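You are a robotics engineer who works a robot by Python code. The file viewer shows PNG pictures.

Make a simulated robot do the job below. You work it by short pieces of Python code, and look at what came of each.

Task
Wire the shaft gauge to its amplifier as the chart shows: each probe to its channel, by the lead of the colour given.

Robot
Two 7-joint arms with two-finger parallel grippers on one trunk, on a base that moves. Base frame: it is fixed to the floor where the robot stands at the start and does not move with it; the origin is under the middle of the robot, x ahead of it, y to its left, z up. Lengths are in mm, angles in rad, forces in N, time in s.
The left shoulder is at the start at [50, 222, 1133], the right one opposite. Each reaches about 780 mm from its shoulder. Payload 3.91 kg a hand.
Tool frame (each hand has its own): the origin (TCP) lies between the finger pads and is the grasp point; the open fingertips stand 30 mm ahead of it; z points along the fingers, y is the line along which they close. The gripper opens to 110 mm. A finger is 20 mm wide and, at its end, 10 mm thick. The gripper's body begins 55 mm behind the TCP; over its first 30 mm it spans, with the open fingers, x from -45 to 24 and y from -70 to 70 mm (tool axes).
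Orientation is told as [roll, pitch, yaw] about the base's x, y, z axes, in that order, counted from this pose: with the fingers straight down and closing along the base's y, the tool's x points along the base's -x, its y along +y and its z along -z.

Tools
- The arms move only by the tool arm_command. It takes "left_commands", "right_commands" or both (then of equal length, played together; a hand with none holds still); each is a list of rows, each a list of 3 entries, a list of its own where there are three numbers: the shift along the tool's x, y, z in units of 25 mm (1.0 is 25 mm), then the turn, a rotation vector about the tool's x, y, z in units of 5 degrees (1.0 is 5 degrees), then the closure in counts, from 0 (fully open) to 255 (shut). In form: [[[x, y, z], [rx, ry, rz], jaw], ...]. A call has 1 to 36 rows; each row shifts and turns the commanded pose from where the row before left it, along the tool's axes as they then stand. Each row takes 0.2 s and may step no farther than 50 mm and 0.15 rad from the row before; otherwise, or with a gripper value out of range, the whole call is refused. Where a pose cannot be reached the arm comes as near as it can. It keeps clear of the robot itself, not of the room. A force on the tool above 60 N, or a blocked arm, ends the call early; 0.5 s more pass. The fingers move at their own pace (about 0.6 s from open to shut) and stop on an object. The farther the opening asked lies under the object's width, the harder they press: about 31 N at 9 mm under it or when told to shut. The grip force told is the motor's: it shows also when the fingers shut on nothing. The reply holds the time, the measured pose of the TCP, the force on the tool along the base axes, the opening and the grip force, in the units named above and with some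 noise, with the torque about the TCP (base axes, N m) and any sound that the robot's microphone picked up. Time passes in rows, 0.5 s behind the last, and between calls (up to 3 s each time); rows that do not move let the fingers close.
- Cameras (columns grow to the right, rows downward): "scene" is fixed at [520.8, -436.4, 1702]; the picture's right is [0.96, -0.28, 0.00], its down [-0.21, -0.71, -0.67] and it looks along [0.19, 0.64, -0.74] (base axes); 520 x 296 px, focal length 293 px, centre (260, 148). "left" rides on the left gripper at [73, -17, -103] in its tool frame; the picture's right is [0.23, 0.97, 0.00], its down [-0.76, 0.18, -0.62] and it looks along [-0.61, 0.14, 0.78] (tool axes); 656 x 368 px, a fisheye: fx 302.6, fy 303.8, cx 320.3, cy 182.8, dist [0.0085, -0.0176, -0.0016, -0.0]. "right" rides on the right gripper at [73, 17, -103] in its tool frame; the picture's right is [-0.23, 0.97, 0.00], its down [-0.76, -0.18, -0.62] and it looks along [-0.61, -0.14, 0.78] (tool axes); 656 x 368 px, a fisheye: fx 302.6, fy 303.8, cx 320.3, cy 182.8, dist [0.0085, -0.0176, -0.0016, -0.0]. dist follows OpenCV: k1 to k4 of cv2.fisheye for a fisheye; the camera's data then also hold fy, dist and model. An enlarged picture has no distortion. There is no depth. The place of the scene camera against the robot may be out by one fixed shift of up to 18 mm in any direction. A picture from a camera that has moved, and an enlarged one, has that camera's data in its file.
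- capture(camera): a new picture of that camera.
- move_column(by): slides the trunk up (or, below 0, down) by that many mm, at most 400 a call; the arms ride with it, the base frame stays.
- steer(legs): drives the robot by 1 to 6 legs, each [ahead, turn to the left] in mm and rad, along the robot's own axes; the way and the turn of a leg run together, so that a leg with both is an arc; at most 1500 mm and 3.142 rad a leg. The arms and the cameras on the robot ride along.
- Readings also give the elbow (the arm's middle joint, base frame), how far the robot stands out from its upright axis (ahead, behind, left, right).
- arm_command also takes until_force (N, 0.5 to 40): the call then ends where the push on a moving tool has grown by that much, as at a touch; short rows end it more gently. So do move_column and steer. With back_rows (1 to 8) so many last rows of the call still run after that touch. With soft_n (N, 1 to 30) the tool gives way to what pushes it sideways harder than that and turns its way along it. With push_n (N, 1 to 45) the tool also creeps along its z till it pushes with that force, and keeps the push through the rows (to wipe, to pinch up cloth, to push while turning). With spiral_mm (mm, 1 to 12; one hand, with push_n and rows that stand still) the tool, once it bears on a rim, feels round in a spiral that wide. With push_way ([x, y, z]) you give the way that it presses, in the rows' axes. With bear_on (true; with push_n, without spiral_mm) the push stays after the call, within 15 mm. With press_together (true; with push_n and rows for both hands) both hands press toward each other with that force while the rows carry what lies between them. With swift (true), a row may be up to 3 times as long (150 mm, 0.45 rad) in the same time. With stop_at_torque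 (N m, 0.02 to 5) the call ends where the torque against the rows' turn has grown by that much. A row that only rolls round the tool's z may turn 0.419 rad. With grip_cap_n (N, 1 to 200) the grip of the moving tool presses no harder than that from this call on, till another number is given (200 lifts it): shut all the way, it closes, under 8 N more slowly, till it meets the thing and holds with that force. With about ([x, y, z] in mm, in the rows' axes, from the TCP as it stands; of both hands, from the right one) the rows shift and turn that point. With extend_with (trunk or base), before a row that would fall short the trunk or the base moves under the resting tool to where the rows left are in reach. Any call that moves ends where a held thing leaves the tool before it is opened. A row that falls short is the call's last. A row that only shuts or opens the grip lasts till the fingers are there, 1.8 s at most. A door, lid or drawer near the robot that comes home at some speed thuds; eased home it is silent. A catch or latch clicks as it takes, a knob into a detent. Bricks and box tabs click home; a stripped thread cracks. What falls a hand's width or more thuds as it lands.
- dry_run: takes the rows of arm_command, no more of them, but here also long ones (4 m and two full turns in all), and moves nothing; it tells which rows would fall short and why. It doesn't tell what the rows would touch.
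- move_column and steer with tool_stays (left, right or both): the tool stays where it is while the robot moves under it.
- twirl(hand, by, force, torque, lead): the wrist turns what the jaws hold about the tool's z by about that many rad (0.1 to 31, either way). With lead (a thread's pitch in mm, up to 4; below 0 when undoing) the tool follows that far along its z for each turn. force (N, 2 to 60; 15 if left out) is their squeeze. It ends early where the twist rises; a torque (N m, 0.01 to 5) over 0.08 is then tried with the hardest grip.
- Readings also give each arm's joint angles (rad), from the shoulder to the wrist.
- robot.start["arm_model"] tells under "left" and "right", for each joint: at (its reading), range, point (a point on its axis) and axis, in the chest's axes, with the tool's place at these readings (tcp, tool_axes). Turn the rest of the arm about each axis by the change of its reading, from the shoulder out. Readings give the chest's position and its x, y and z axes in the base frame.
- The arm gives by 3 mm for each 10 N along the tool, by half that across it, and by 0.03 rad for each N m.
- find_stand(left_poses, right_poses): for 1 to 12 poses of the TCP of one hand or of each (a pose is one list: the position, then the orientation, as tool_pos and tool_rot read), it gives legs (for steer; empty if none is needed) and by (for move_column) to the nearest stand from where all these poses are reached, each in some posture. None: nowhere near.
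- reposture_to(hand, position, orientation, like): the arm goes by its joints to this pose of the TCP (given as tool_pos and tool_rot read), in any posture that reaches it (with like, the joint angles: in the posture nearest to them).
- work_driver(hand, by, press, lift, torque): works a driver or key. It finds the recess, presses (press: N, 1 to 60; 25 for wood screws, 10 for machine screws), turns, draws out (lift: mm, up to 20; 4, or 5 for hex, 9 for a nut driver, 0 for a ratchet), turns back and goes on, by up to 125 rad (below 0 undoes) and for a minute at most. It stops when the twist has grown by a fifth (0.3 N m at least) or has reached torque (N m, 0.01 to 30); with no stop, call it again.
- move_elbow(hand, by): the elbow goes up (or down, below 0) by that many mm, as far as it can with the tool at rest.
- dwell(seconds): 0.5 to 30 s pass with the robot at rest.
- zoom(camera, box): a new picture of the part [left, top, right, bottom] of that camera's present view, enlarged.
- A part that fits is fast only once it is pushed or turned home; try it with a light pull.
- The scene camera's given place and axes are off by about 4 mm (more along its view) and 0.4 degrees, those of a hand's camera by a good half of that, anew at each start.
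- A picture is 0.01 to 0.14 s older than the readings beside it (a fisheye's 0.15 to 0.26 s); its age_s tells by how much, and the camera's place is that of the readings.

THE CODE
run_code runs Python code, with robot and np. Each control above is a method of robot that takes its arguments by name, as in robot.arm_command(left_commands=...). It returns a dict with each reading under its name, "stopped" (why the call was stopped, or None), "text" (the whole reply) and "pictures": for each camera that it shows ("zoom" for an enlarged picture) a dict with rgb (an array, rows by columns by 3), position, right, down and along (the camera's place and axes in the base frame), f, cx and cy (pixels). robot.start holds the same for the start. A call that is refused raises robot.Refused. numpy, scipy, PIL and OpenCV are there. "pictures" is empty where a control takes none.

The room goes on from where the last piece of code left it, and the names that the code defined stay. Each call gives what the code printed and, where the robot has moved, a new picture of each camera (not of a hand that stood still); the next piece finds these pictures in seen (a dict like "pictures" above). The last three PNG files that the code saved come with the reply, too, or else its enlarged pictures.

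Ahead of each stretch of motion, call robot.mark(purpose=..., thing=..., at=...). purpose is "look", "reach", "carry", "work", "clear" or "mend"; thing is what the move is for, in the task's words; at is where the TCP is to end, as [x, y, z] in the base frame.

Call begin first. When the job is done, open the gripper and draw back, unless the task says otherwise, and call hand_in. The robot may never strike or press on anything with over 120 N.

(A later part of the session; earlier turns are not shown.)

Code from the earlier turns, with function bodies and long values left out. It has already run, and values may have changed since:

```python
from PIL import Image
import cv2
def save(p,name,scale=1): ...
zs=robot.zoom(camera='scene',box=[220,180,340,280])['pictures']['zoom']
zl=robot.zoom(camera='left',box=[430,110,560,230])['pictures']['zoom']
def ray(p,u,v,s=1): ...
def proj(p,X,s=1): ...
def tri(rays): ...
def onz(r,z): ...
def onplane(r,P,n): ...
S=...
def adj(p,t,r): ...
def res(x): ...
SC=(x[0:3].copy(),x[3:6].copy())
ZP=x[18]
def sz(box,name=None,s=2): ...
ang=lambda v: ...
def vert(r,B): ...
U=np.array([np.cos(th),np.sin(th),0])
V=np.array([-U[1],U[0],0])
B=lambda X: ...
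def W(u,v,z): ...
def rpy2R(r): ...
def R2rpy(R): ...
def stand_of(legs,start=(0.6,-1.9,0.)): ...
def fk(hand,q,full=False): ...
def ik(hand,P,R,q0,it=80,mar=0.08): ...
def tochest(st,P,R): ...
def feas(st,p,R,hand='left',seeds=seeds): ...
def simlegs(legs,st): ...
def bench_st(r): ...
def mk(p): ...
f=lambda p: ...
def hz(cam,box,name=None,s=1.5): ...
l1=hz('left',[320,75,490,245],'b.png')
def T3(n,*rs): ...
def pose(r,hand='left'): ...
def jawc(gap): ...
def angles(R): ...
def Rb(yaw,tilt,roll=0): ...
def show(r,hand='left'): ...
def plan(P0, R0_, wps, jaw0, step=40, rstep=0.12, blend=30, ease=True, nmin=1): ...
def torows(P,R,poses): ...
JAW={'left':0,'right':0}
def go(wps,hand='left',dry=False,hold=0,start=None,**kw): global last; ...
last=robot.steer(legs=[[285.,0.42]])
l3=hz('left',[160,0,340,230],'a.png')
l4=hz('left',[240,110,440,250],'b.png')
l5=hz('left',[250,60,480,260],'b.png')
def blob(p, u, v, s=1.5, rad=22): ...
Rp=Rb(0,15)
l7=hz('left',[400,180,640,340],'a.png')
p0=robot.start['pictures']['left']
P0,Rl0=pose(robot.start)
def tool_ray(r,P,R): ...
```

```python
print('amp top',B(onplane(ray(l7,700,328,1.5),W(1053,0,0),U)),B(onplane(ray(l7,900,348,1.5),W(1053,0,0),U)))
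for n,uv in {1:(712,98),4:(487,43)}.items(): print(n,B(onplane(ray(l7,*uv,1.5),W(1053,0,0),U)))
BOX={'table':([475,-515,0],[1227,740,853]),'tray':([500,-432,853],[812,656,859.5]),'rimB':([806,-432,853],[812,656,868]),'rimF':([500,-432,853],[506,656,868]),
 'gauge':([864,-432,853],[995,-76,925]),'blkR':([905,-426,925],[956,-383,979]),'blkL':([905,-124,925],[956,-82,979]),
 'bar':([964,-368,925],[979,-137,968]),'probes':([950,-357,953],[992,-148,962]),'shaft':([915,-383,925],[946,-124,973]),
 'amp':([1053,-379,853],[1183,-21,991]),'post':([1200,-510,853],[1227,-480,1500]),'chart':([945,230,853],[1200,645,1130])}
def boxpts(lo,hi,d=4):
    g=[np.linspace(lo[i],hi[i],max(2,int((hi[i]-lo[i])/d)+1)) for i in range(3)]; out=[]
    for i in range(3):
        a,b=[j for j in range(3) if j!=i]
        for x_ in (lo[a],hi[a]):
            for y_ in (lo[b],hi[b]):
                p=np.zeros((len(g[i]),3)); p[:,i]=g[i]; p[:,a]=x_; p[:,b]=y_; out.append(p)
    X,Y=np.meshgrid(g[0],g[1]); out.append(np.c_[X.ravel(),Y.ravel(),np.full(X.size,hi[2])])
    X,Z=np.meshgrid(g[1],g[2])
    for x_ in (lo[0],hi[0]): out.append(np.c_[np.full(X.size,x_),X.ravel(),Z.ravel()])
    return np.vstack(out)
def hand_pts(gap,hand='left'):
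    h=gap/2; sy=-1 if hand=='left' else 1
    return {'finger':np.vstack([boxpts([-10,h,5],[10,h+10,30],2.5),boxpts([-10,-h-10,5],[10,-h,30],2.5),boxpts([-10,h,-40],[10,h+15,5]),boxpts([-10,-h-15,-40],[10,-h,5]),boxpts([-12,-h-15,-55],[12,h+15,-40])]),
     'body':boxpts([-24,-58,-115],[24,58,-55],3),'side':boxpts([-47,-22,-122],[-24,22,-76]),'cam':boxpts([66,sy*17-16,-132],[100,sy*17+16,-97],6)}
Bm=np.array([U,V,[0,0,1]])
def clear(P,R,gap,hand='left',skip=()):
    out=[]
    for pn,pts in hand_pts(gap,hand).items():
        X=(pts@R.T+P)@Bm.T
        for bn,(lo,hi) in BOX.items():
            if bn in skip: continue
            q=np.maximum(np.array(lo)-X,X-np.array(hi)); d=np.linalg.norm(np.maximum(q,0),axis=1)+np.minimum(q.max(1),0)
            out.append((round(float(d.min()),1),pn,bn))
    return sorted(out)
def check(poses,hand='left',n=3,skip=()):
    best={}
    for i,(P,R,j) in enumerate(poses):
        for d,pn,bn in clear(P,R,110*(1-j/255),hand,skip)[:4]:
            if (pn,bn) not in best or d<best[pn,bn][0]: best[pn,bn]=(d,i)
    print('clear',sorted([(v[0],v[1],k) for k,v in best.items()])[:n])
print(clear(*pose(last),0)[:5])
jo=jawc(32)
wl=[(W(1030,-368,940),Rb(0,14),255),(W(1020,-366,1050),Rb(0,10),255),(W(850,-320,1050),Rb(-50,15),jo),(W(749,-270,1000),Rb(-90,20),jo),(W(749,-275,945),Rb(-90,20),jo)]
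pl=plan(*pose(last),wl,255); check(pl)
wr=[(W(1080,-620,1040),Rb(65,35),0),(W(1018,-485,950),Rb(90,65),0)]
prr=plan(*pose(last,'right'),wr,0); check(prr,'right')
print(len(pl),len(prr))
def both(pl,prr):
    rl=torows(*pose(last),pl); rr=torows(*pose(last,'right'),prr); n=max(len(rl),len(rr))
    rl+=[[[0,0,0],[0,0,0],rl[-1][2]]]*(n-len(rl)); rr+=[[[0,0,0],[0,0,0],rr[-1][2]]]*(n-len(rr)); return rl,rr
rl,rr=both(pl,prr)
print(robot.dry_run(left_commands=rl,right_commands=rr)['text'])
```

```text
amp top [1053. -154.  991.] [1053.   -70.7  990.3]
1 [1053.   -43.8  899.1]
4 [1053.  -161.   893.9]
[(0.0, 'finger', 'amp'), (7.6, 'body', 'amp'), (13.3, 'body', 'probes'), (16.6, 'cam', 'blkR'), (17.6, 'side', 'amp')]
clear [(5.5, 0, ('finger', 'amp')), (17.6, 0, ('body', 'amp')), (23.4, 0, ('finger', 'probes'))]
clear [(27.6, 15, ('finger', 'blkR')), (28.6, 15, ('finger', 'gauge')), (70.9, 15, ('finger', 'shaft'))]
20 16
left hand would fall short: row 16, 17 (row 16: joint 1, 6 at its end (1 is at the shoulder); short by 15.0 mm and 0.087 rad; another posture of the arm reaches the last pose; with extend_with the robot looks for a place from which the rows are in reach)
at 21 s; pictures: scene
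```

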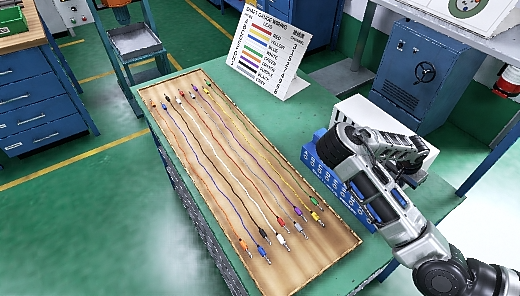

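```python
print(last['left_joint angles'],B(np.array(last['left_elbow'])))
for mid in [[(W(850,-320,1030),Rb(-50,15),jo),(W(749,-275,945),Rb(-90,20),jo)],
            [(W(860,-330,1030),Rb(-70,20),jo),(W(749,-275,945),Rb(-90,20),jo)],
            [(W(860,-300,1030),Rb(-30,20),jo),(W(770,-280,960),Rb(-70,20),jo),(W(749,-275,935),Rb(-90,20),jo)]]:
    wl=[(W(1030,-368,940),Rb(0,14),255),(W(1020,-366,1040),Rb(0,14),255)]+mid
    pl=plan(*pose(last),wl,255); check(pl)
    pl2=pl+plan(pl[-1][0],pl[-1][1],[(W(749,-283,892),Rb(-90,20),jo)],jo)
    print(len(pl),robot.dry_run(left_commands=torows(*pose(last),pl2))['text'])
# self-motion at the yellow grasp and at socket 5
def chest(r): return np.array(r['chest position']),np.array(r['chest axes']).T
def sols(p,R,hand='left',n=14,seed=0):
    c,Rc=chest(last); P=Rc.T@(W(*p)-c); R=Rc.T@R; rng=np.random.default_rng(seed); out=[]
    for i in range(n):
        s=np.array([rng.uniform(-1,2),rng.uniform(1.2,2.4),0,1.5,1.9,-1.3,-1.5]); s[2]=-s[0]*0.9-0.3
        q,e,er,pts=ik(hand,P,R,s,it=40,mar=0.03)
        if e<1 and er<0.01: out.append((np.round(q,2).tolist(),round(B(Rc@pts[3]+c)[2])))
    return sorted(out)
for s in sols((749,-283,892),Rb(-90,20)): print(s)
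print()
for s in sols((1020,-200,917),Rb(0,10)): print(s)
```

```text
[-0.593, 2.025, 0.307, 2.066, 1.691, -0.869, 0.302] [ 731.3 -320.6 1236.7]
clear [(5.5, 0, ('finger', 'amp')), (18.0, 0, ('body', 'amp')), (23.3, 0, ('finger', 'probes'))]
18 every row is in reach
clear [(5.5, 0, ('finger', 'amp')), (17.9, 0, ('body', 'amp')), (23.3, 0, ('finger', 'probes'))]
19 every row is in reach
clear [(5.5, 0, ('finger', 'amp')), (18.0, 0, ('body', 'amp')), (23.3, 0, ('finger', 'probes'))]
18 every row is in reach
([-0.92, 0.95, 1.1, 1.84, 1.53, -1.95, -2.18], 1031)
([-0.92, 0.95, 1.1, 1.84, 1.53, -1.95, -2.18], 1031)
([0.81, 2.06, -1.39, 1.84, 2.09, -1.24, -2.35], 1221)
([0.97, 2.05, -1.47, 1.84, 2.02, -1.31, -2.31], 1202)
([0.97, 2.05, -1.47, 1.84, 2.02, -1.31, -2.31], 1203)
([1.05, 2.05, -1.51, 1.84, 1.99, -1.34, -2.3], 1193)
([1.05, 2.05, -1.51, 1.84, 1.99, -1.34, -2.3], 1194)
([1.1, 2.05, -1.54, 1.84, 1.97, -1.36, -2.29], 1188)
([1.1, 2.05, -1.54, 1.84, 1.97, -1.36, -2.29], 1188)
([1.24, 2.05, -1.61, 1.84, 1.92, -1.42, -2.26], 1172)
([1.27, 2.05, -1.63, 1.84, 1.91, -1.44, -2.26], 1168)
([1.3, 2.05, -1.64, 1.84, 1.9, -1.45, -2.25], 1164)
([1.3, 2.05, -1.64, 1.84, 1.9, -1.45, -2.25], 1164)
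([1.41, 2.05, -1.7, 1.84, 1.86, -1.5, -2.24], 1150)

([-0.8, 1.99, 0.38, 1.44, 2.02, -1.01, -0.39], 1209)
([-0.8, 1.99, 0.38, 1.44, 2.02, -1.01, -0.39], 1210)
([-0.79, 2.0, 0.36, 1.44, 2.03, -1.0, -0.4], 1212)
([-0.78, 2.01, 0.34, 1.44, 2.05, -0.99, -0.41], 1214)
([0.82, 1.26, -0.7, 1.44, 1.4, -1.52, -0.32], 1075)
([1.02, 1.31, -0.98, 1.44, 1.48, -1.45, -0.31], 1095)
([1.04, 1.32, -1.0, 1.44, 1.49, -1.44, -0.31], 1096)
([1.11, 1.33, -1.09, 1.44, 1.51, -1.42, -0.31], 1102)
([1.27, 1.34, -1.3, 1.44, 1.56, -1.38, -0.31], 1113)
([1.29, 1.34, -1.32, 1.44, 1.56, -1.37, -0.31], 1114)
([1.43, 1.35, -1.5, 1.44, 1.6, -1.34, -0.31], 1123)
([1.44, 1.35, -1.51, 1.44, 1.6, -1.34, -0.31], 1124)
([1.48, 1.35, -1.56, 1.44, 1.61, -1.33, -0.31], 1126)
([1.6, 1.35, -1.7, 1.44, 1.64, -1.3, -0.31], 1133)
at 21 s; pictures: scene
```

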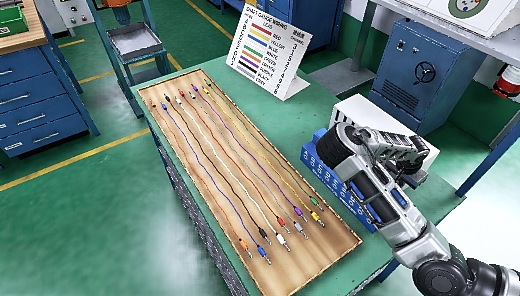

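```python
wl=[(W(1030,-368,940),Rb(0,14),255),(W(1020,-366,1040),Rb(0,14),255),(W(850,-320,1035),Rb(-50,15),jo),(W(749,-275,935),Rb(-90,20),jo)]
pl=plan(*pose(last),wl,255); rl,rr=both(pl,prr)
d=robot.dry_run(left_commands=rl,right_commands=rr)['text']; print(d)
if 'every row' in d:
    robot.mark(purpose='reach',thing='yellow lead',at=list(W(749,-283,892)))
    last=robot.arm_command(left_commands=rl,right_commands=rr); JAW['left']=jo
    show(last);show(last,'right');print(last['left_joint angles'],last['right_joint angles'])
    l8=hz('left',[250,60,400,210],'a.png')
    r2=hz('right',[260,110,380,230],'b.png')
```

```text
every row is in reach
t 25.4 P [ 749.9 -273.9  933.1] ang [-90.3  19.8   0.7] F [ 0.1 -0.8  0.6] gap 31.1 grip 0.1 stopped None chest z 1133.7
    ["left joints allow a turn about the tool's z of: [0.698, -5.061]", "right joints allow a turn about the tool's z of: [2.443, -1.047]"]
t 25.4 P [1017.5 -485.1  951. ] ang [90.2 65.  -0.1] F [ 0.  -0.3  0.1] gap 110.1 grip 0.1 stopped None chest z 1133.7
    ["left joints allow a turn about the tool's z of: [0.698, -5.061]", "right joints allow a turn about the tool's z of: [2.443, -1.047]"]
[-0.981, 1.007, 1.234, 1.827, 1.616, -2.007, -2.152] [1.342, 0.04, -1.735, 1.869, -2.857, 0.738, -1.937]
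at 25 s; pictures: scene, right, left, a.png, b.png
```

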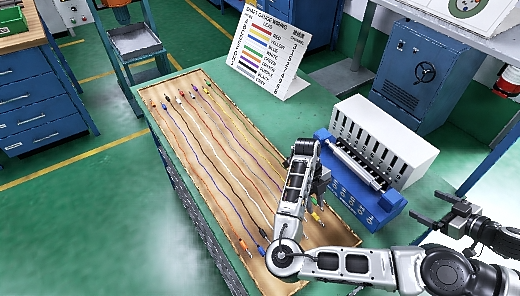

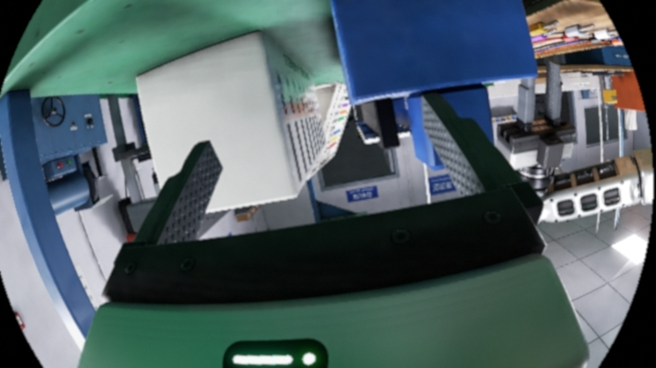

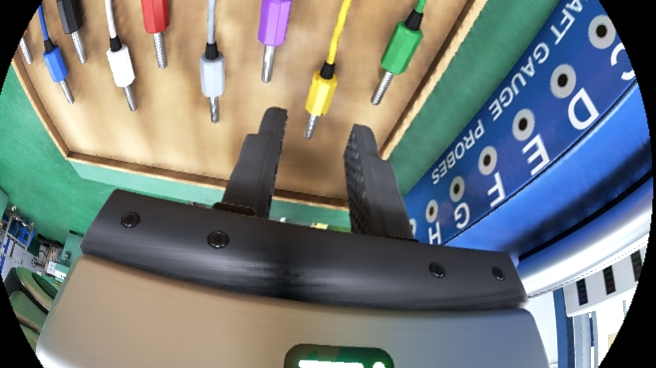

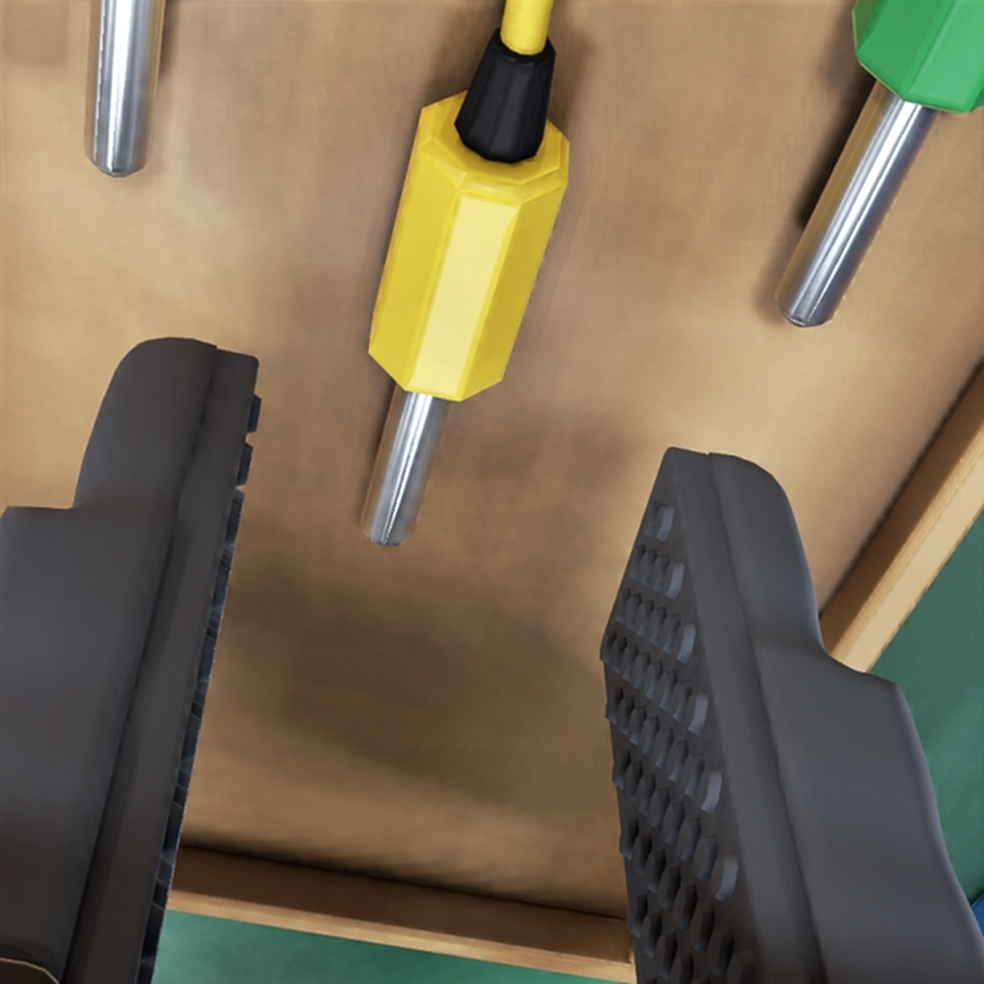

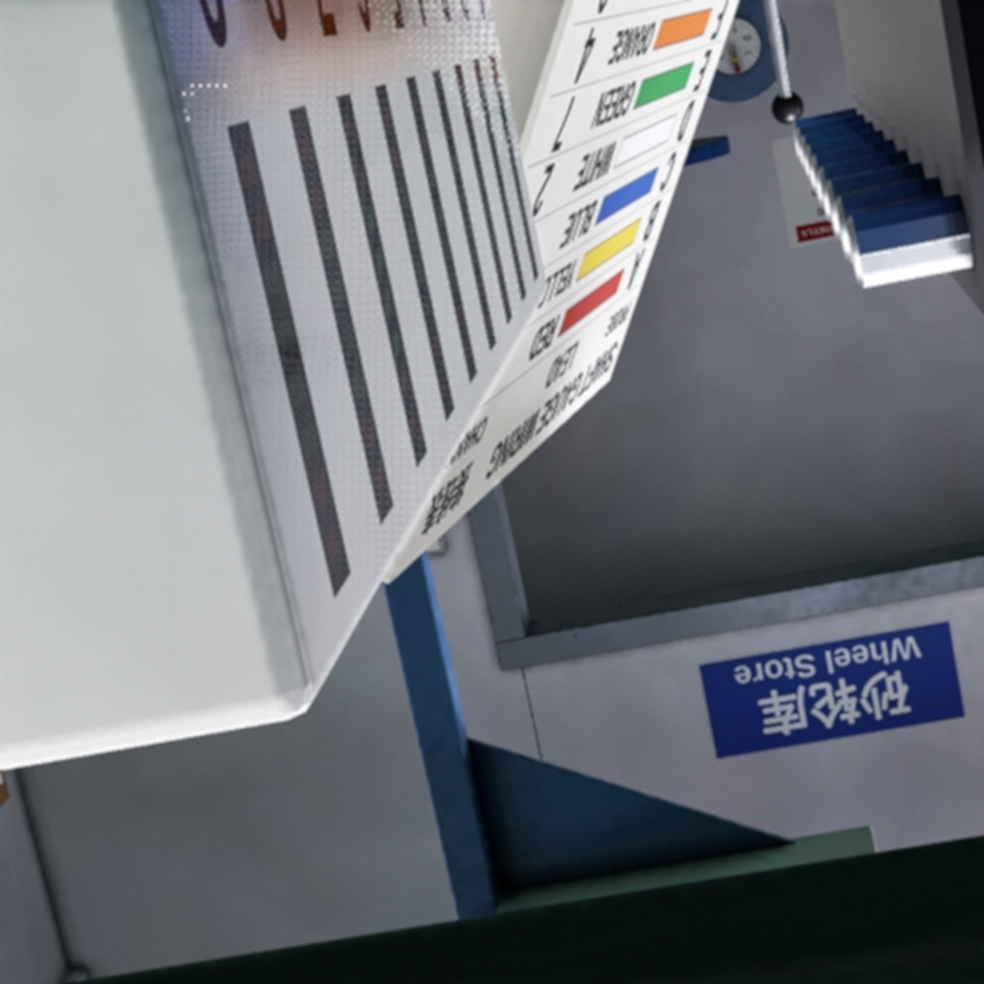

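```python
zsc=adj(zs,*SC)
T3('y tip',ray(l8,385,537,1.5),ray(zsc,*S['yellow'][0],2))
T3('y boot',ray(l8,526,42,1.5),ray(zsc,*S['yellow'][1],2))
T3('p tip',ray(l8,117,168,1.5),ray(zsc,*S['purple'][0],2))
T3('g tip',ray(l8,805,318,1.5),ray(zsc,*S['green'][0],2))
for z_ in (864,866,868):
    print(z_,[B(onz(ray(l8,*uv,1.5),z_))[:2] for uv in [(385,537),(526,42),(117,168),(805,318)]])
    print('   top',[B(onz(ray(l8,*uv,1.5),z_+7.4))[:2] for uv in [(408,388),(460,396),(462,197),(518,207)]])
def upright(p,name,s=1.5):
    im=Image.fromarray(np.asarray(p['rgb'],dtype=np.uint8)[::-1,::-1]); im.resize((int(im.width*s),int(im.height*s)),Image.LANCZOS).save(name)
def look(cam,X,half,name=None,s=1.5,flip=False):
    p=robot.capture(camera=cam)['pictures'][cam] if cam not in _cap or _cap[cam][0]!=last['time'] else _cap[cam][1]
    _cap[cam]=(last['time'],p)
    c=proj(p if cam!='scene' else adj(p,*SC),X); H,Wd=p['rgb'].shape[:2]
    c=np.clip(c,half,[Wd-half,H-half])
    q=robot.zoom(camera=cam,box=[float(c[0]-half),float(c[1]-half),float(c[0]+half),float(c[1]+half)])['pictures']['zoom']
    if cam=='scene': q=adj(q,*SC)
    if flip:
        q=dict(q); h_,w_=q['rgb'].shape[:2]; q['rgb']=np.asarray(q['rgb'])[::-1,::-1].copy(); q['right']=-np.array(q['right']); q['down']=-np.array(q['down']); q['cx']=w_-q['cx']; q['cy']=h_-q['cy']
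    if name: save(q,name,s)
    return q
_cap={}
r3=look('right',W(1025,-250,925),75,'a.png',flip=True)
for i in range(9): print(i+1,proj(r3,W(1053,-47.5-38*i,892),1.5))
```

```text
y tip [ 750.1 -335.4  863.6] [0.3 0.3]
y boot [ 751.  -268.9  862.4] [0.6 0.6]
p tip [ 716.2 -290.6  863.7] [0.1 0.1]
g tip [ 784.8 -290.8  863.4] [0.1 0.1]
864 [array([ 750.3, -335.2]), array([ 750.2, -267.4]), array([ 716.3, -290.4]), array([ 784.7, -290.3])]
   top [array([ 747.4, -303.4]), array([ 752.7, -303. ]), array([ 747.6, -278.9]), array([ 752.7, -278.7])]
866 [array([ 750.1, -332.8]), array([ 750. , -266.1]), array([ 716.6, -288.7]), array([ 784. , -288.6])]
   top [array([ 747.2, -301.4]), array([ 752.4, -301. ]), array([ 747.4, -277.3]), array([ 752.4, -277. ])]
868 [array([ 749.8, -330.5]), array([ 749.7, -264.7]), array([ 716.8, -287. ]), array([ 783.2, -286.9])]
   top [array([ 747. , -299.4]), array([ 752.1, -299. ]), array([ 747.1, -275.7]), array([ 752.1, -275.4])]
1 [568.2 545.6]
2 [581.9 551.3]
3 [597.8 558. ]
4 [616.3 565.7]
5 [638.3 574.9]
6 [664.8 586. ]
7 [697.3 599.6]
8 [738.1 616.7]
9 [791.  638.9]
at 25 s; pictures: a.png
```

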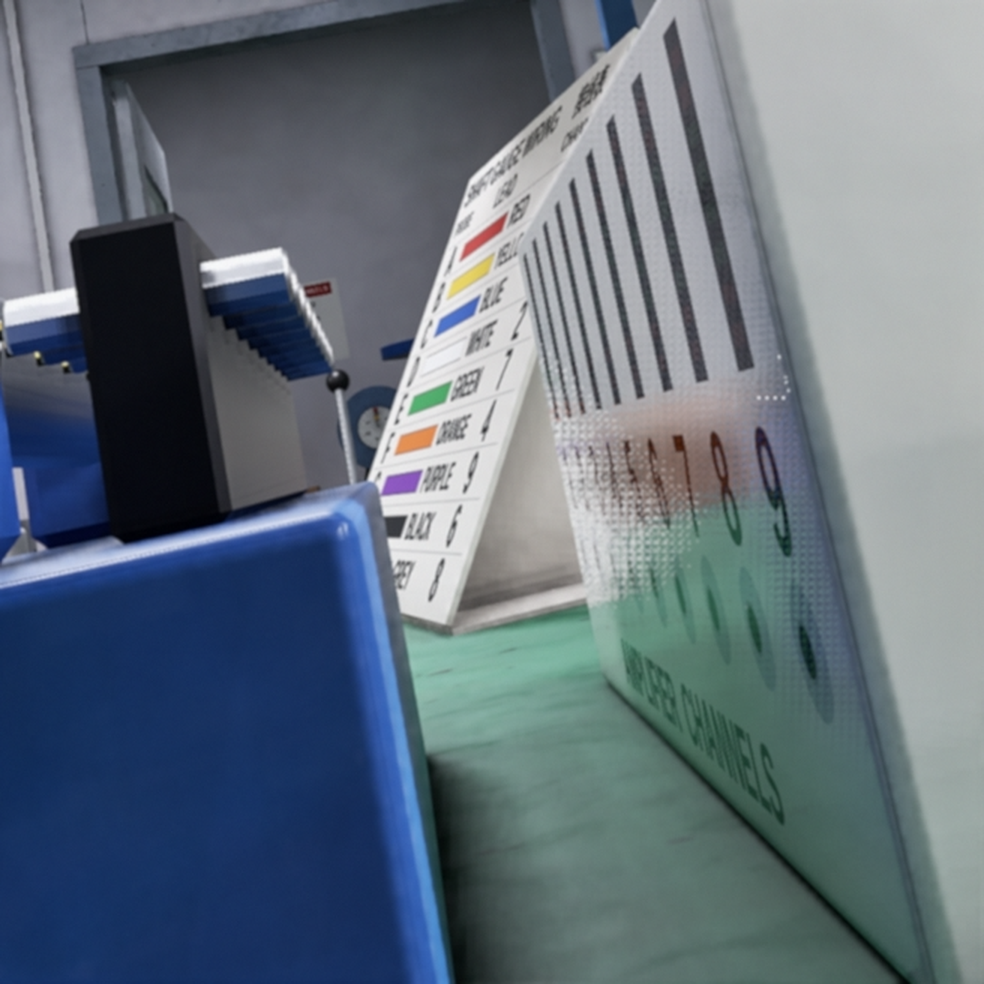

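```python
Rg=Rb(-90,20)
go([(W(750.2,-282.3,897),Rg,jawc(28))],step=20)
go([(W(750.2,-282.3,885),Rg,jawc(28))],step=1.5,ease=False,until_force=3)
l9=look('left',W(750,-295,864),75,'a.png')
```

```text
t 26.6 P [ 751.1 -281.6  899.3] ang [-90.1  19.9  -0.1] F [-0.1 -0.7 -0.3] gap 28.9 grip 0.1 stopped None chest z 1133.7
    ["left joints allow a turn about the tool's z of: [0.698, -5.061]"]
t 28.8 P [ 749.4 -282.2  890.3] ang [-90.   19.8   0.2] F [-0.  -0.4  0.3] gap 28.9 grip 0.0 stopped stopped in row 8 (left hand): the force on the tool changed by as much as was asked; the commanded pose now lies on the row's line, as far along as the tool got chest z 1133.7
    ["left joints allow a turn about the tool's z of: [0.698, -5.061]", "stopped in row 8 (left hand): the force on the tool changed by as much as was asked; the commanded pose now lies on the row's line, as far along as the tool got"]
at 29 s; pictures: scene, left, a.png
```

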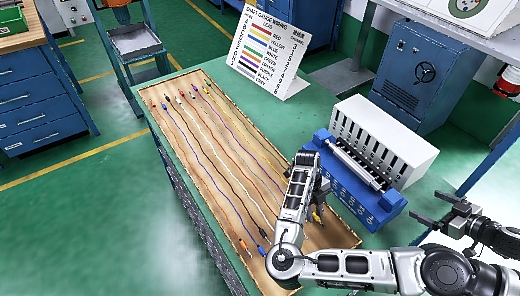

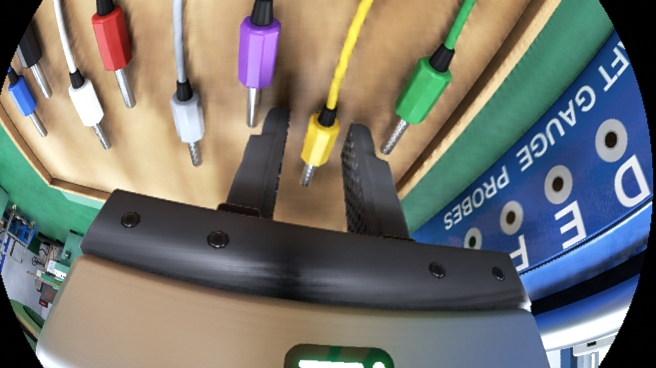

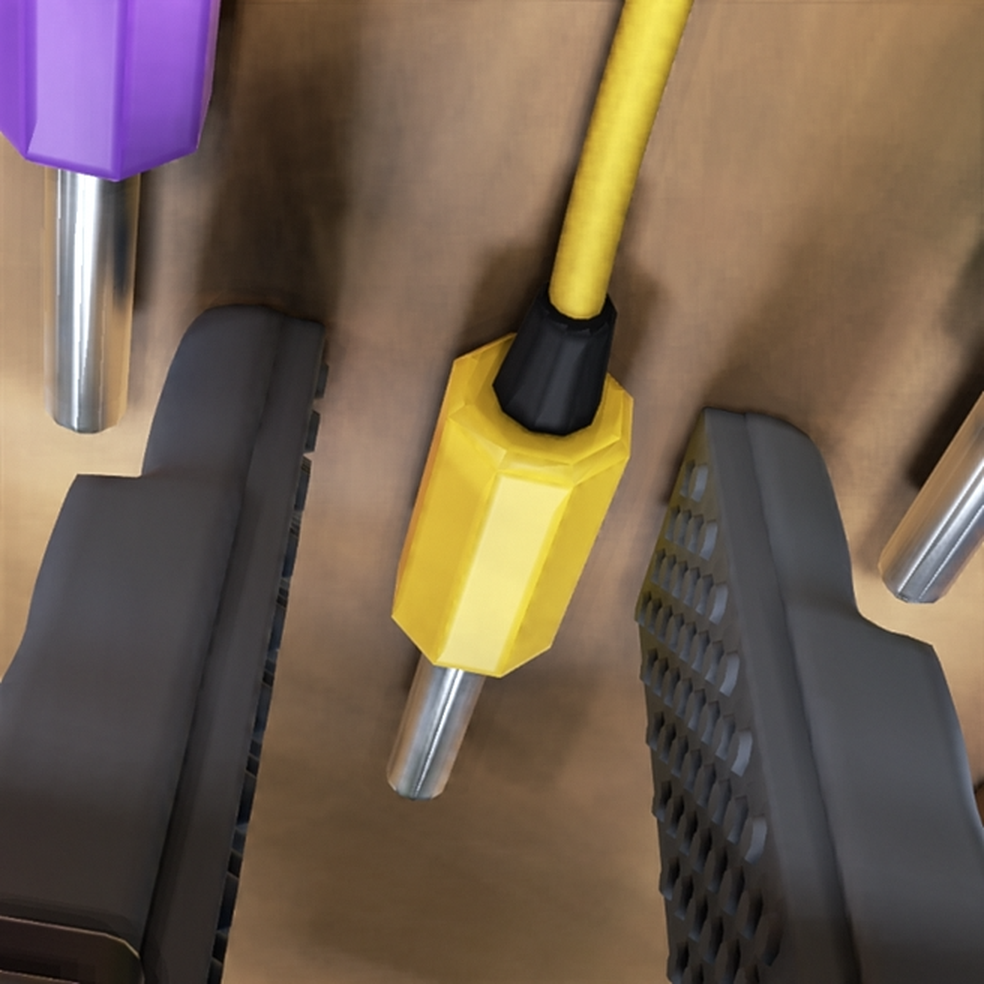

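```python
def jaw(c,n=1,hand='left',**kw):
    global last
    last=robot.arm_command(**{hand+'_commands':[[[0,0,0],[0,0,0],int(c)]]*n},**kw); JAW[hand]=int(c); show(last,hand)
jaw(255,2)
l10=look('left',W(750,-295,864),75,'a.png')
Pg,Rg_=pose(last)
for n,uv in dict(tip=(412,792),boot=(582,297)).items(): print(n,B(onz(ray(l9,*uv,1.5),864)))
T3('tip',ray(l8,385,537,1.5),ray(l9,412,790,1.5))
T3('boot',ray(l8,526,42,1.5),ray(l9,582,300,1.5))
T3('topfront',ray(l8,460,396,1.5),ray(l9,497,672,1.5))
T3('topback',ray(l8,518,207,1.5),ray(l9,571,487,1.5))
```

```text
t 29.5 P [ 749.5 -282.3  890.3] ang [-90.1  19.9   0. ] F [ 0.7  0.2 -0.3] gap 12.7 grip 31.0 stopped None chest z 1133.7
    ["left joints allow a turn about the tool's z of: [0.698, -5.061]"]
tip [ 751.  -340.5  864. ]
boot [ 751.1 -269.8  864. ]
tip [ 749.  -322.7  874.6] [0. 0.]
boot [ 748.9 -259.4  875.5] [0.2 0.2]
topfront [ 751.4 -294.6  879.9] [0. 0.]
topback [ 751.5 -271.3  880.4] [0.2 0.2]
at 30 s; pictures: scene, left, a.png
```

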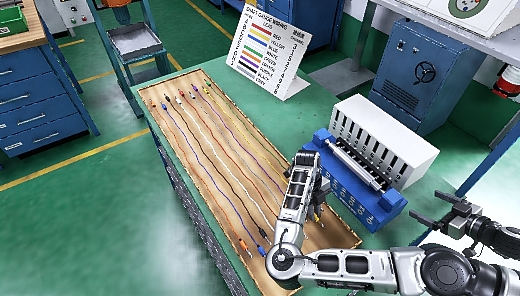

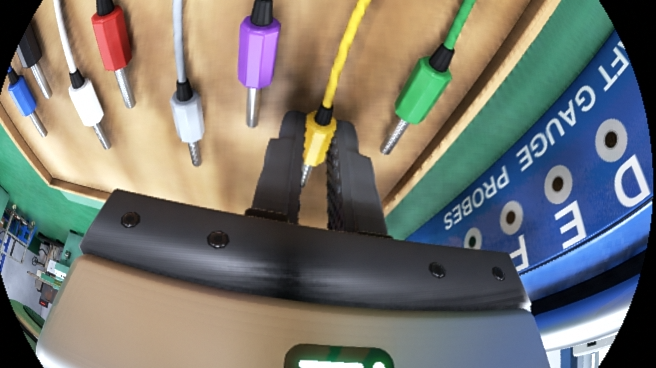

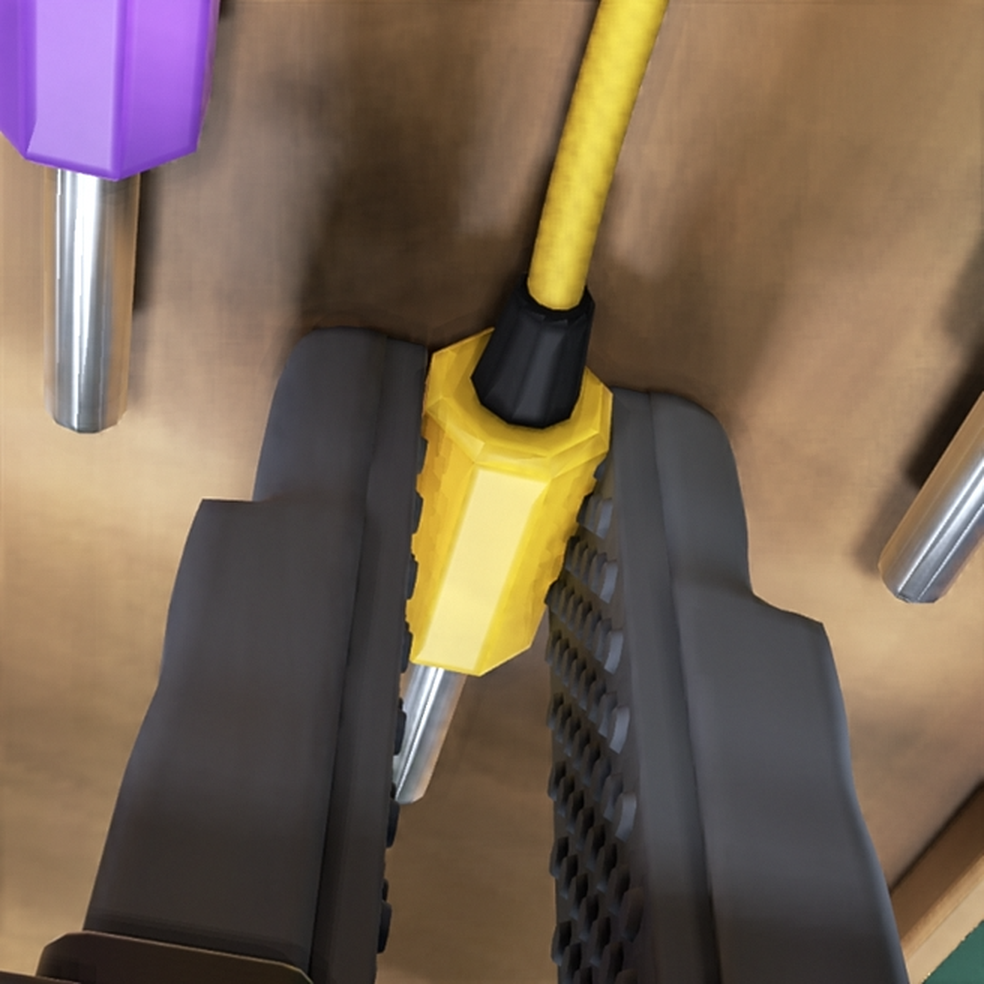

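```python
T3('p tip',ray(l8,117,168,1.5),ray(l9,85,425,1.5))
T3('g tip',ray(l8,805,318,1.5),ray(l9,910,592,1.5))
for p in (l8,l9,l10): print(B(np.array(p['position'])),p['f'],p['cx'],p['cy'],np.round(np.array(p['along'])@Bm.T,4).tolist())
print(Rg_.T@(np.array(l10['position'])-Pg))
l11=look('left',W(864,-255,891),75,'a.png')
l12=look('left',W(660,-290,864),90,'b.png')
```

```text
p tip [ 718.  -280.8  875.3] [0.4 0.4]
g tip [ 780.3 -281.   875. ] [0.3 0.3]
[ 732.  -170.  1004.6] 1223.6 306.5 539.7 [0.1495, -0.8343, -0.5306]
[ 733.5 -178.4  962.7] 1230.8 340.2 516.7 [0.1422, -0.8357, -0.5306]
[ 733.6 -178.5  962.7] 1230.8 340.8 516.7 [0.142, -0.8356, -0.5308]
[  72.9  -16.2 -103.4]
at 30 s; pictures: a.png, b.png
```

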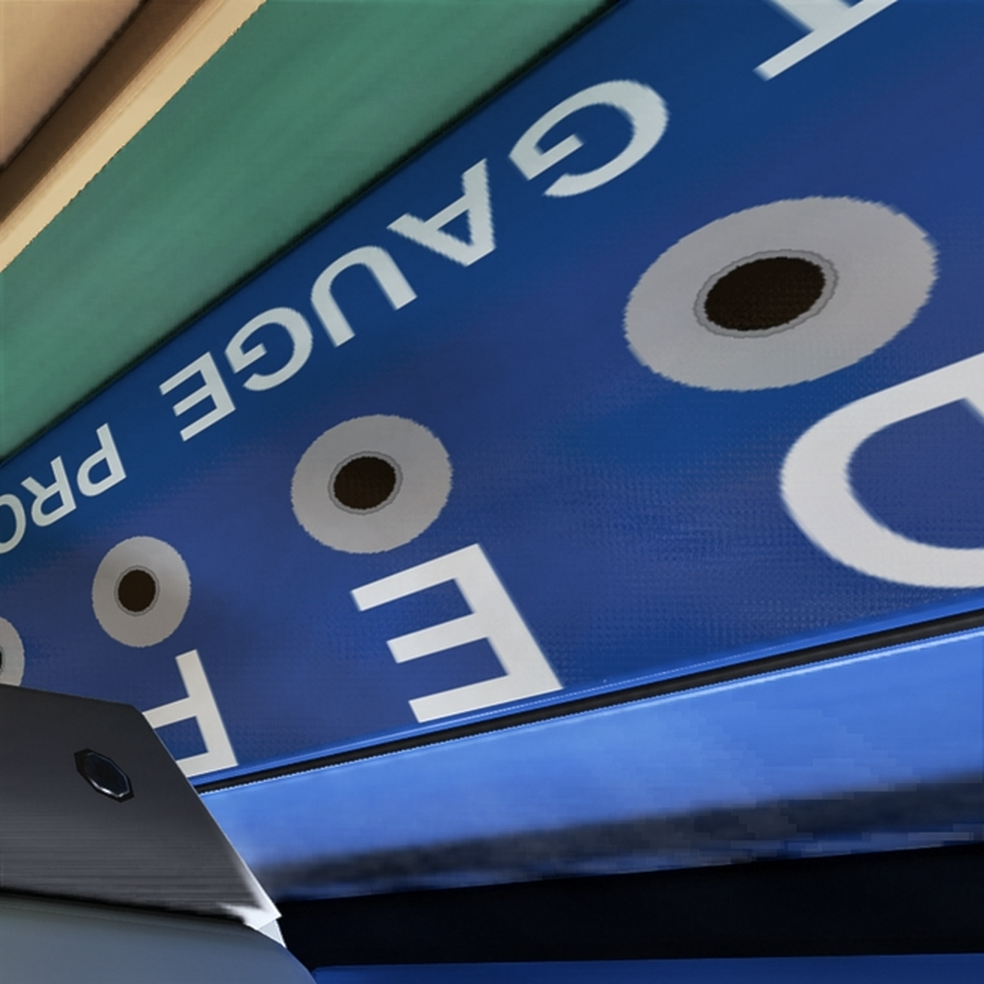

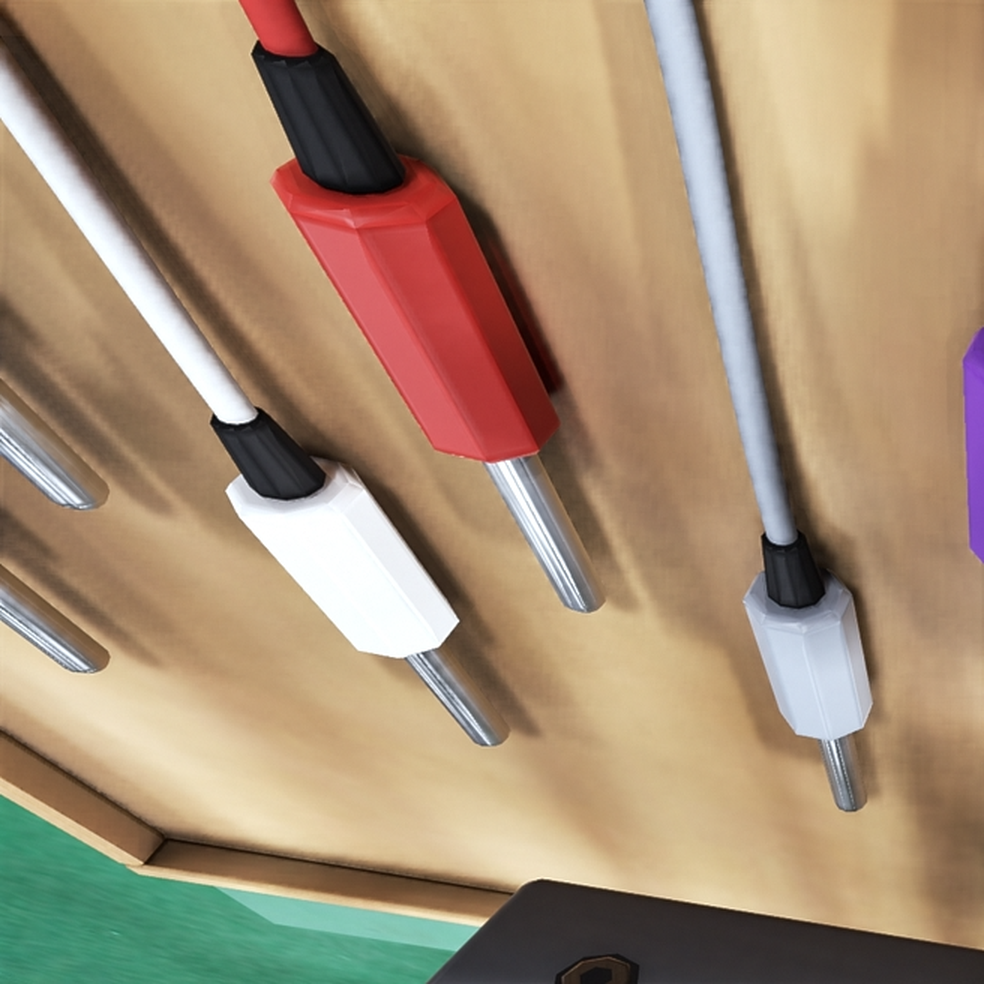

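```python
for z_ in (864,865,866,867):
    print(z_,[B(onz(ray(p,*uv,1.5),z_))[:2] for p,uv in [(l9,(85,424)),(l9,(910,592)),(l9,(413,790)),(l12,(585,602)),(l12,(492,737)),(l12,(852,803)),(l12,(84,498)),(l12,(90,662))]])
for u_ in (862,864,866):
    print(u_,[B(onplane(ray(l11,*blob(l11,*uv,rad=r_),1.5),W(u_,0,0),U)) for uv,r_ in [((763,293),70),((364,482),40),((137,590),26)]])
```

```text
864 [array([ 716.5, -294. ]), array([ 786. , -294.1]), array([ 751., -340.]), array([ 647.6, -292.5]), array([ 613.6, -337.5]), array([ 682.2, -337.9]), array([ 579.4, -292.1]), array([ 545.9, -336.7])]
865 [array([ 716.7, -292.9]), array([ 785.4, -292.9]), array([ 750.8, -338.4]), array([ 648.5, -291.3]), array([ 614.8, -335.9]), array([ 682.8, -336.3]), array([ 580.9, -291. ]), array([ 547.8, -335.1])]
866 [array([ 716.8, -291.7]), array([ 784.9, -291.7]), array([ 750.7, -336.8]), array([ 649.3, -290.2]), array([ 616. , -334.3]), array([ 683.3, -334.7]), array([ 582.5, -289.8]), array([ 549.7, -333.5])]
867 [array([ 717. , -290.5]), array([ 784.4, -290.6]), array([ 750.5, -335.1]), array([ 650.2, -289. ]), array([ 617.2, -332.7]), array([ 683.8, -333.1]), array([ 584.1, -288.7]), array([ 551.6, -331.9])]
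862 [array([ 862. , -212.6,  893.7]), array([ 862. , -250.1,  893.6]), array([ 862. , -287.6,  893.5])]
864 [array([ 864. , -213.1,  892.6]), array([ 864. , -251.2,  892.5]), array([ 864. , -289.3,  892.4])]
866 [array([ 866. , -213.7,  891.6]), array([ 866. , -252.3,  891.4]), array([ 866. , -291. ,  891.3])]
at 30 s; pictures: none, as the robot has not moved
```

```python
UF=1053.; ZS=892.
def inhand(t,g,s=26.5):
    # tip and axis of the plug in the tool frame: axis crosses the finger's middle line at z=s, tip g ahead
    a=np.array([-np.cos(np.radians(t)),0,np.sin(np.radians(t))]); return np.array([0,0,s])+g*a,a
def tcp_for(tip,tau,tipT,yaw=0,roll=0):
    R=Rb(yaw,tau,roll); return W(*tip)-R@tipT,R
def tipat(v,l,thd,uf=None,zs_=None):
    uf=UF if uf is None else uf; zs_=ZS if zs_ is None else zs_
    # the axis passes through the hole's mouth
    return (uf+l*np.cos(np.radians(thd)),v,zs_-l*np.sin(np.radians(thd)))
tipY=Rg_.T@(W(749.5,-337.5,865.5)-Pg); print(tipY,inhand(20,46.2))
for t,g in [(20,46),(16,44),(22,42),(25,42),(22,38)]:
    tipT,a=inhand(t,g); print('t,g',t,g)
    for l,thd in [(0,34),(3,30),(5,26),(7,20),(9,15),(11,9),(15,5),(20,3),(28,0)]:
        P,R=tcp_for(tipat(-237,l,thd),t-thd,tipT)
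        tail=UF-(68-l)*np.cos(np.radians(thd))-3*np.sin(np.radians(thd))
        print('  ',l,thd,'tail',round(tail-995,1),round((68-l)*np.sin(np.radians(thd))-33,1),clear(P,R,13)[:3])
```

```text
[-43.5   0.1  42.1] (array([-43.4,   0. ,  42.3]), array([-0.9,  0. ,  0.3]))
t,g 20 46
   0 34 tail -0.1 5.0 [(-0.0, 'body', 'amp'), (7.4, 'finger', 'amp'), (9.3, 'finger', 'gauge')]
   3 30 tail 0.2 -0.5 [(-0.5, 'body', 'amp'), (10.3, 'finger', 'gauge'), (11.3, 'finger', 'amp')]
   5 26 tail 0.1 -5.4 [(4.2, 'body', 'amp'), (10.8, 'finger', 'gauge'), (16.0, 'side', 'amp')]
   7 20 tail -0.3 -12.1 [(11.4, 'finger', 'gauge'), (12.6, 'body', 'amp'), (14.4, 'finger', 'probes')]
   9 15 tail 0.2 -17.7 [(8.9, 'finger', 'probes'), (10.1, 'finger', 'gauge'), (14.6, 'body', 'bar')]
   11 9 tail 1.2 -24.1 [(2.0, 'finger', 'probes'), (4.9, 'body', 'bar'), (8.0, 'finger', 'gauge')]
   15 5 tail 4.9 -28.4 [(-0.8, 'body', 'bar'), (0.0, 'finger', 'probes'), (5.2, 'body', 'probes')]
   20 3 tail 9.9 -30.5 [(0.4, 'body', 'bar'), (1.6, 'finger', 'probes'), (2.3, 'body', 'probes')]
   28 0 tail 18.0 -33.0 [(-1.6, 'body', 'probes'), (2.6, 'body', 'bar'), (4.6, 'finger', 'probes')]
t,g 16 44
   0 34 tail -0.1 5.0 [(-4.3, 'body', 'amp'), (-0.1, 'finger', 'amp'), (8.6, 'side', 'amp')]
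   3 30 tail 0.2 -0.5 [(-5.2, 'body', 'amp'), (4.1, 'finger', 'amp'), (9.6, 'side', 'amp')]
   5 26 tail 0.1 -5.4 [(-2.9, 'body', 'amp'), (9.1, 'finger', 'amp'), (10.9, 'side', 'amp')]
   7 20 tail -0.3 -12.1 [(4.7, 'body', 'amp'), (12.6, 'side', 'amp'), (13.0, 'finger', 'gauge')]
   9 15 tail 0.2 -17.7 [(11.2, 'body', 'amp'), (13.2, 'side', 'amp'), (13.8, 'finger', 'gauge')]
   11 9 tail 1.2 -24.1 [(8.4, 'finger', 'probes'), (10.5, 'body', 'bar'), (11.9, 'finger', 'gauge')]
   15 5 tail 4.9 -28.4 [(6.3, 'body', 'bar'), (6.7, 'finger', 'probes'), (8.0, 'body', 'probes')]
   20 3 tail 9.9 -30.5 [(5.3, 'body', 'probes'), (7.9, 'body', 'bar'), (8.7, 'finger', 'probes')]
   28 0 tail 18.0 -33.0 [(1.7, 'body', 'probes'), (5.4, 'finger', 'amp'), (10.9, 'body', 'bar')]
t,g 22 42
   0 34 tail -0.1 5.0 [(-0.8, 'body', 'amp'), (6.4, 'finger', 'amp'), (12.7, 'finger', 'gauge')]
   3 30 tail 0.2 -0.5 [(-1.3, 'body', 'amp'), (10.5, 'finger', 'amp'), (13.8, 'finger', 'gauge')]
   5 26 tail 0.1 -5.4 [(3.4, 'body', 'amp'), (14.5, 'finger', 'gauge'), (15.6, 'finger', 'amp')]
   7 20 tail -0.3 -12.1 [(11.7, 'body', 'amp'), (14.4, 'finger', 'gauge'), (16.0, 'finger', 'probes')]
   9 15 tail 0.2 -17.7 [(9.6, 'finger', 'probes'), (13.1, 'finger', 'gauge'), (13.4, 'body', 'bar')]
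   11 9 tail 1.2 -24.1 [(3.2, 'finger', 'probes'), (3.3, 'body', 'bar'), (8.9, 'body', 'probes')]
   15 5 tail 4.9 -28.4 [(0.1, 'body', 'bar'), (1.7, 'finger', 'probes'), (3.3, 'body', 'probes')]
   20 3 tail 9.9 -30.5 [(0.4, 'body', 'probes'), (0.9, 'body', 'bar'), (2.8, 'finger', 'probes')]
   28 0 tail 18.0 -33.0 [(-3.4, 'body', 'probes'), (2.6, 'cam', 'shaft'), (3.2, 'body', 'bar')]
t,g 25 42
   0 34 tail -0.1 5.0 [(1.2, 'body', 'amp'), (10.7, 'finger', 'amp'), (12.8, 'finger', 'gauge')]
   3 30 tail 0.2 -0.5 [(2.8, 'body', 'amp'), (14.0, 'finger', 'gauge'), (14.7, 'finger', 'amp')]
   5 26 tail 0.1 -5.4 [(7.8, 'body', 'amp'), (14.7, 'finger', 'gauge'), (18.5, 'finger', 'probes')]
   7 20 tail -0.3 -12.1 [(12.6, 'finger', 'probes'), (13.3, 'finger', 'gauge'), (16.1, 'body', 'amp')]
   9 15 tail 0.2 -17.7 [(6.1, 'finger', 'probes'), (9.7, 'body', 'bar'), (11.5, 'finger', 'gauge')]
   11 9 tail 1.2 -24.1 [(0.3, 'finger', 'probes'), (0.6, 'body', 'bar'), (6.6, 'body', 'probes')]
   15 5 tail 4.9 -28.4 [(-3.3, 'body', 'bar'), (-1.6, 'finger', 'probes'), (0.7, 'body', 'probes')]
   20 3 tail 9.9 -30.5 [(-2.7, 'body', 'bar'), (-2.3, 'body', 'probes'), (-0.8, 'finger', 'probes')]
   28 0 tail 18.0 -33.0 [(-4.0, 'body', 'probes'), (-1.3, 'body', 'bar'), (0.2, 'cam', 'shaft')]
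t,g 22 38
   0 34 tail -0.1 5.0 [(-3.0, 'body', 'amp'), (2.8, 'finger', 'amp'), (12.7, 'side', 'amp')]
   3 30 tail 0.2 -0.5 [(-4.1, 'body', 'amp'), (7.1, 'finger', 'amp'), (13.5, 'side', 'amp')]
   5 26 tail 0.1 -5.4 [(-0.2, 'body', 'amp'), (12.0, 'finger', 'amp'), (14.4, 'side', 'amp')]
   7 20 tail -0.3 -12.1 [(8.0, 'body', 'amp'), (15.2, 'side', 'amp'), (18.1, 'finger', 'gauge')]
   9 15 tail 0.2 -17.7 [(13.1, 'finger', 'probes'), (14.1, 'body', 'amp'), (15.1, 'side', 'amp')]
   11 9 tail 1.2 -24.1 [(6.0, 'body', 'bar'), (6.7, 'finger', 'probes'), (8.2, 'body', 'probes')]
   15 5 tail 4.9 -28.4 [(2.9, 'body', 'probes'), (3.4, 'body', 'bar'), (4.6, 'finger', 'probes')]
   20 3 tail 9.9 -30.5 [(0.2, 'body', 'probes'), (4.7, 'body', 'bar'), (6.6, 'finger', 'probes')]
   28 0 tail 18.0 -33.0 [(-1.8, 'body', 'probes'), (-0.6, 'finger', 'amp'), (1.1, 'cam', 'shaft')]
at 30 s; pictures: none, as the robot has not moved
```

```python
tipT=tipY.copy(); tipT[1]=0
wl=[(W(750,-275,935),Rb(-90,18),255),(W(790,-200,1030),Rb(-45,10),255),(W(895,-85,1040),Rb(0,5),255)]
pl=plan(*pose(last),wl,255); check(pl)
d=go(wl,dry=True)['text']
if 'every row' in d:
    robot.mark(purpose='carry',thing='yellow lead to channel 1',at=list(tcp_for(tipat(-47.5,28,0),20,tipT)[0]))
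    go(wl); print(last['left_joint angles'])
    last=robot.steer(legs=[[75.,0.]],tool_stays='right'); show(last); show(last,'right'); print(bench_st(last),last['right_joint angles'])
```

```text
clear [(18.7, 0, ('finger', 'tray')), (25.2, 0, ('finger', 'table')), (31.6, 14, ('finger', 'blkL'))]
16 every row is in reach
t 33.2 P [ 896.2  -85.  1039.2] ang [-0.   5.2  0.1] F [-1.7 -0.2  0. ] gap 12.7 grip 30.6 stopped None chest z 1131.6
    ["left joints allow a turn about the tool's z of: [2.094, -3.84]"]
[-0.846, 1.798, 0.962, 0.944, 1.7, -1.681, -0.827]
t 34.6 P [ 922.1  -72.9 1039.1] ang [-0.   5.2  0.1] F [-0.8  0.5 -0.6] gap 12.7 grip 31.2 stopped None chest z 1133.0
    ['cut short: leg 1']
t 34.6 P [1017.2 -485.4  951.3] ang [90.3 64.9 -0.2] F [-0.   0.5  1. ] gap 110.1 grip 0.1 stopped None chest z 1133.0
    ['cut short: leg 1']
[ 816.4 -814.8    0.4] [1.04, 0.035, -1.532, 1.946, -2.859, 0.913, -2.264]
at 35 s; pictures: scene, left
```

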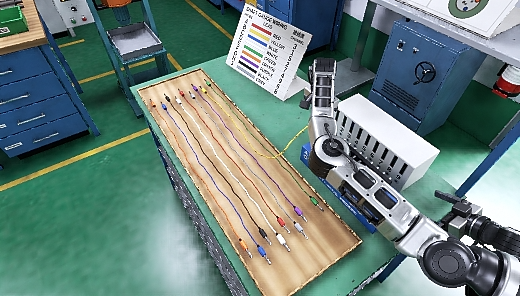

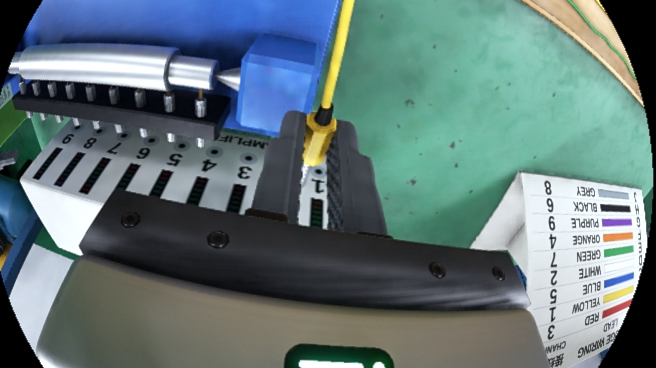

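```python
s1=sz([215,80,345,190],'a.png',2.2)
l13=look('left',pose(last)[0]+pose(last)[1]@np.array([0,0,26]),75,'b.png')
for th0 in (12,8):
    wl=[(W(985,-47.5,1010),Rb(0,20-th0),255),(*tcp_for(tipat(-47.5,-6,th0),20-th0,tipT),255)]
    pl=plan(*pose(last),wl,255); check(pl)
    pl+=[(*tcp_for(tipat(-47.5,l,t_),20-t_,tipT),255) for l,t_ in [(3,th0),(11,7),(18,3),(28,2)]]
    check(pl[-4:])
    print(robot.dry_run(left_commands=torows(*pose(last),pl))['text'],len(pl))
print(last['right_joint angles'],B(np.array(last['right_elbow'])),last['stands out'])
```

```text
clear [(10.8, 5, ('body', 'blkL')), (13.5, 5, ('finger', 'gauge')), (18.7, 1, ('finger', 'blkL'))]
clear [(2.6, 3, ('cam', 'blkL')), (7.6, 3, ('finger', 'amp')), (13.7, 0, ('finger', 'gauge'))]
left hand would fall short: row 6 (row 6: joint 1, 5 at its end (1 is at the shoulder); short by 12.0 mm and 0.0 rad; another posture of the arm reaches the last pose; with extend_with the robot looks for a place from which the rows are in reach) 10
clear [(3.6, 5, ('body', 'blkL')), (13.5, 5, ('finger', 'gauge')), (19.2, 1, ('finger', 'blkL'))]
clear [(2.6, 3, ('cam', 'blkL')), (7.6, 3, ('finger', 'amp')), (12.1, 0, ('body', 'blkL'))]
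left hand would fall short: row 7, 10 (row 7: joint 1, 5 at its end (1 is at the shoulder); short by 9.0 mm and 0.0 rad; another posture of the arm reaches the last pose; with extend_with the robot looks for a place from which the rows are in reach) 10
[1.04, 0.035, -1.532, 1.946, -2.859, 0.913, -2.264] [1181.2 -890.8  982.4] [425.0, 293.0, 706.0, 293.0]
at 35 s; pictures: scene, a.png, b.png
```

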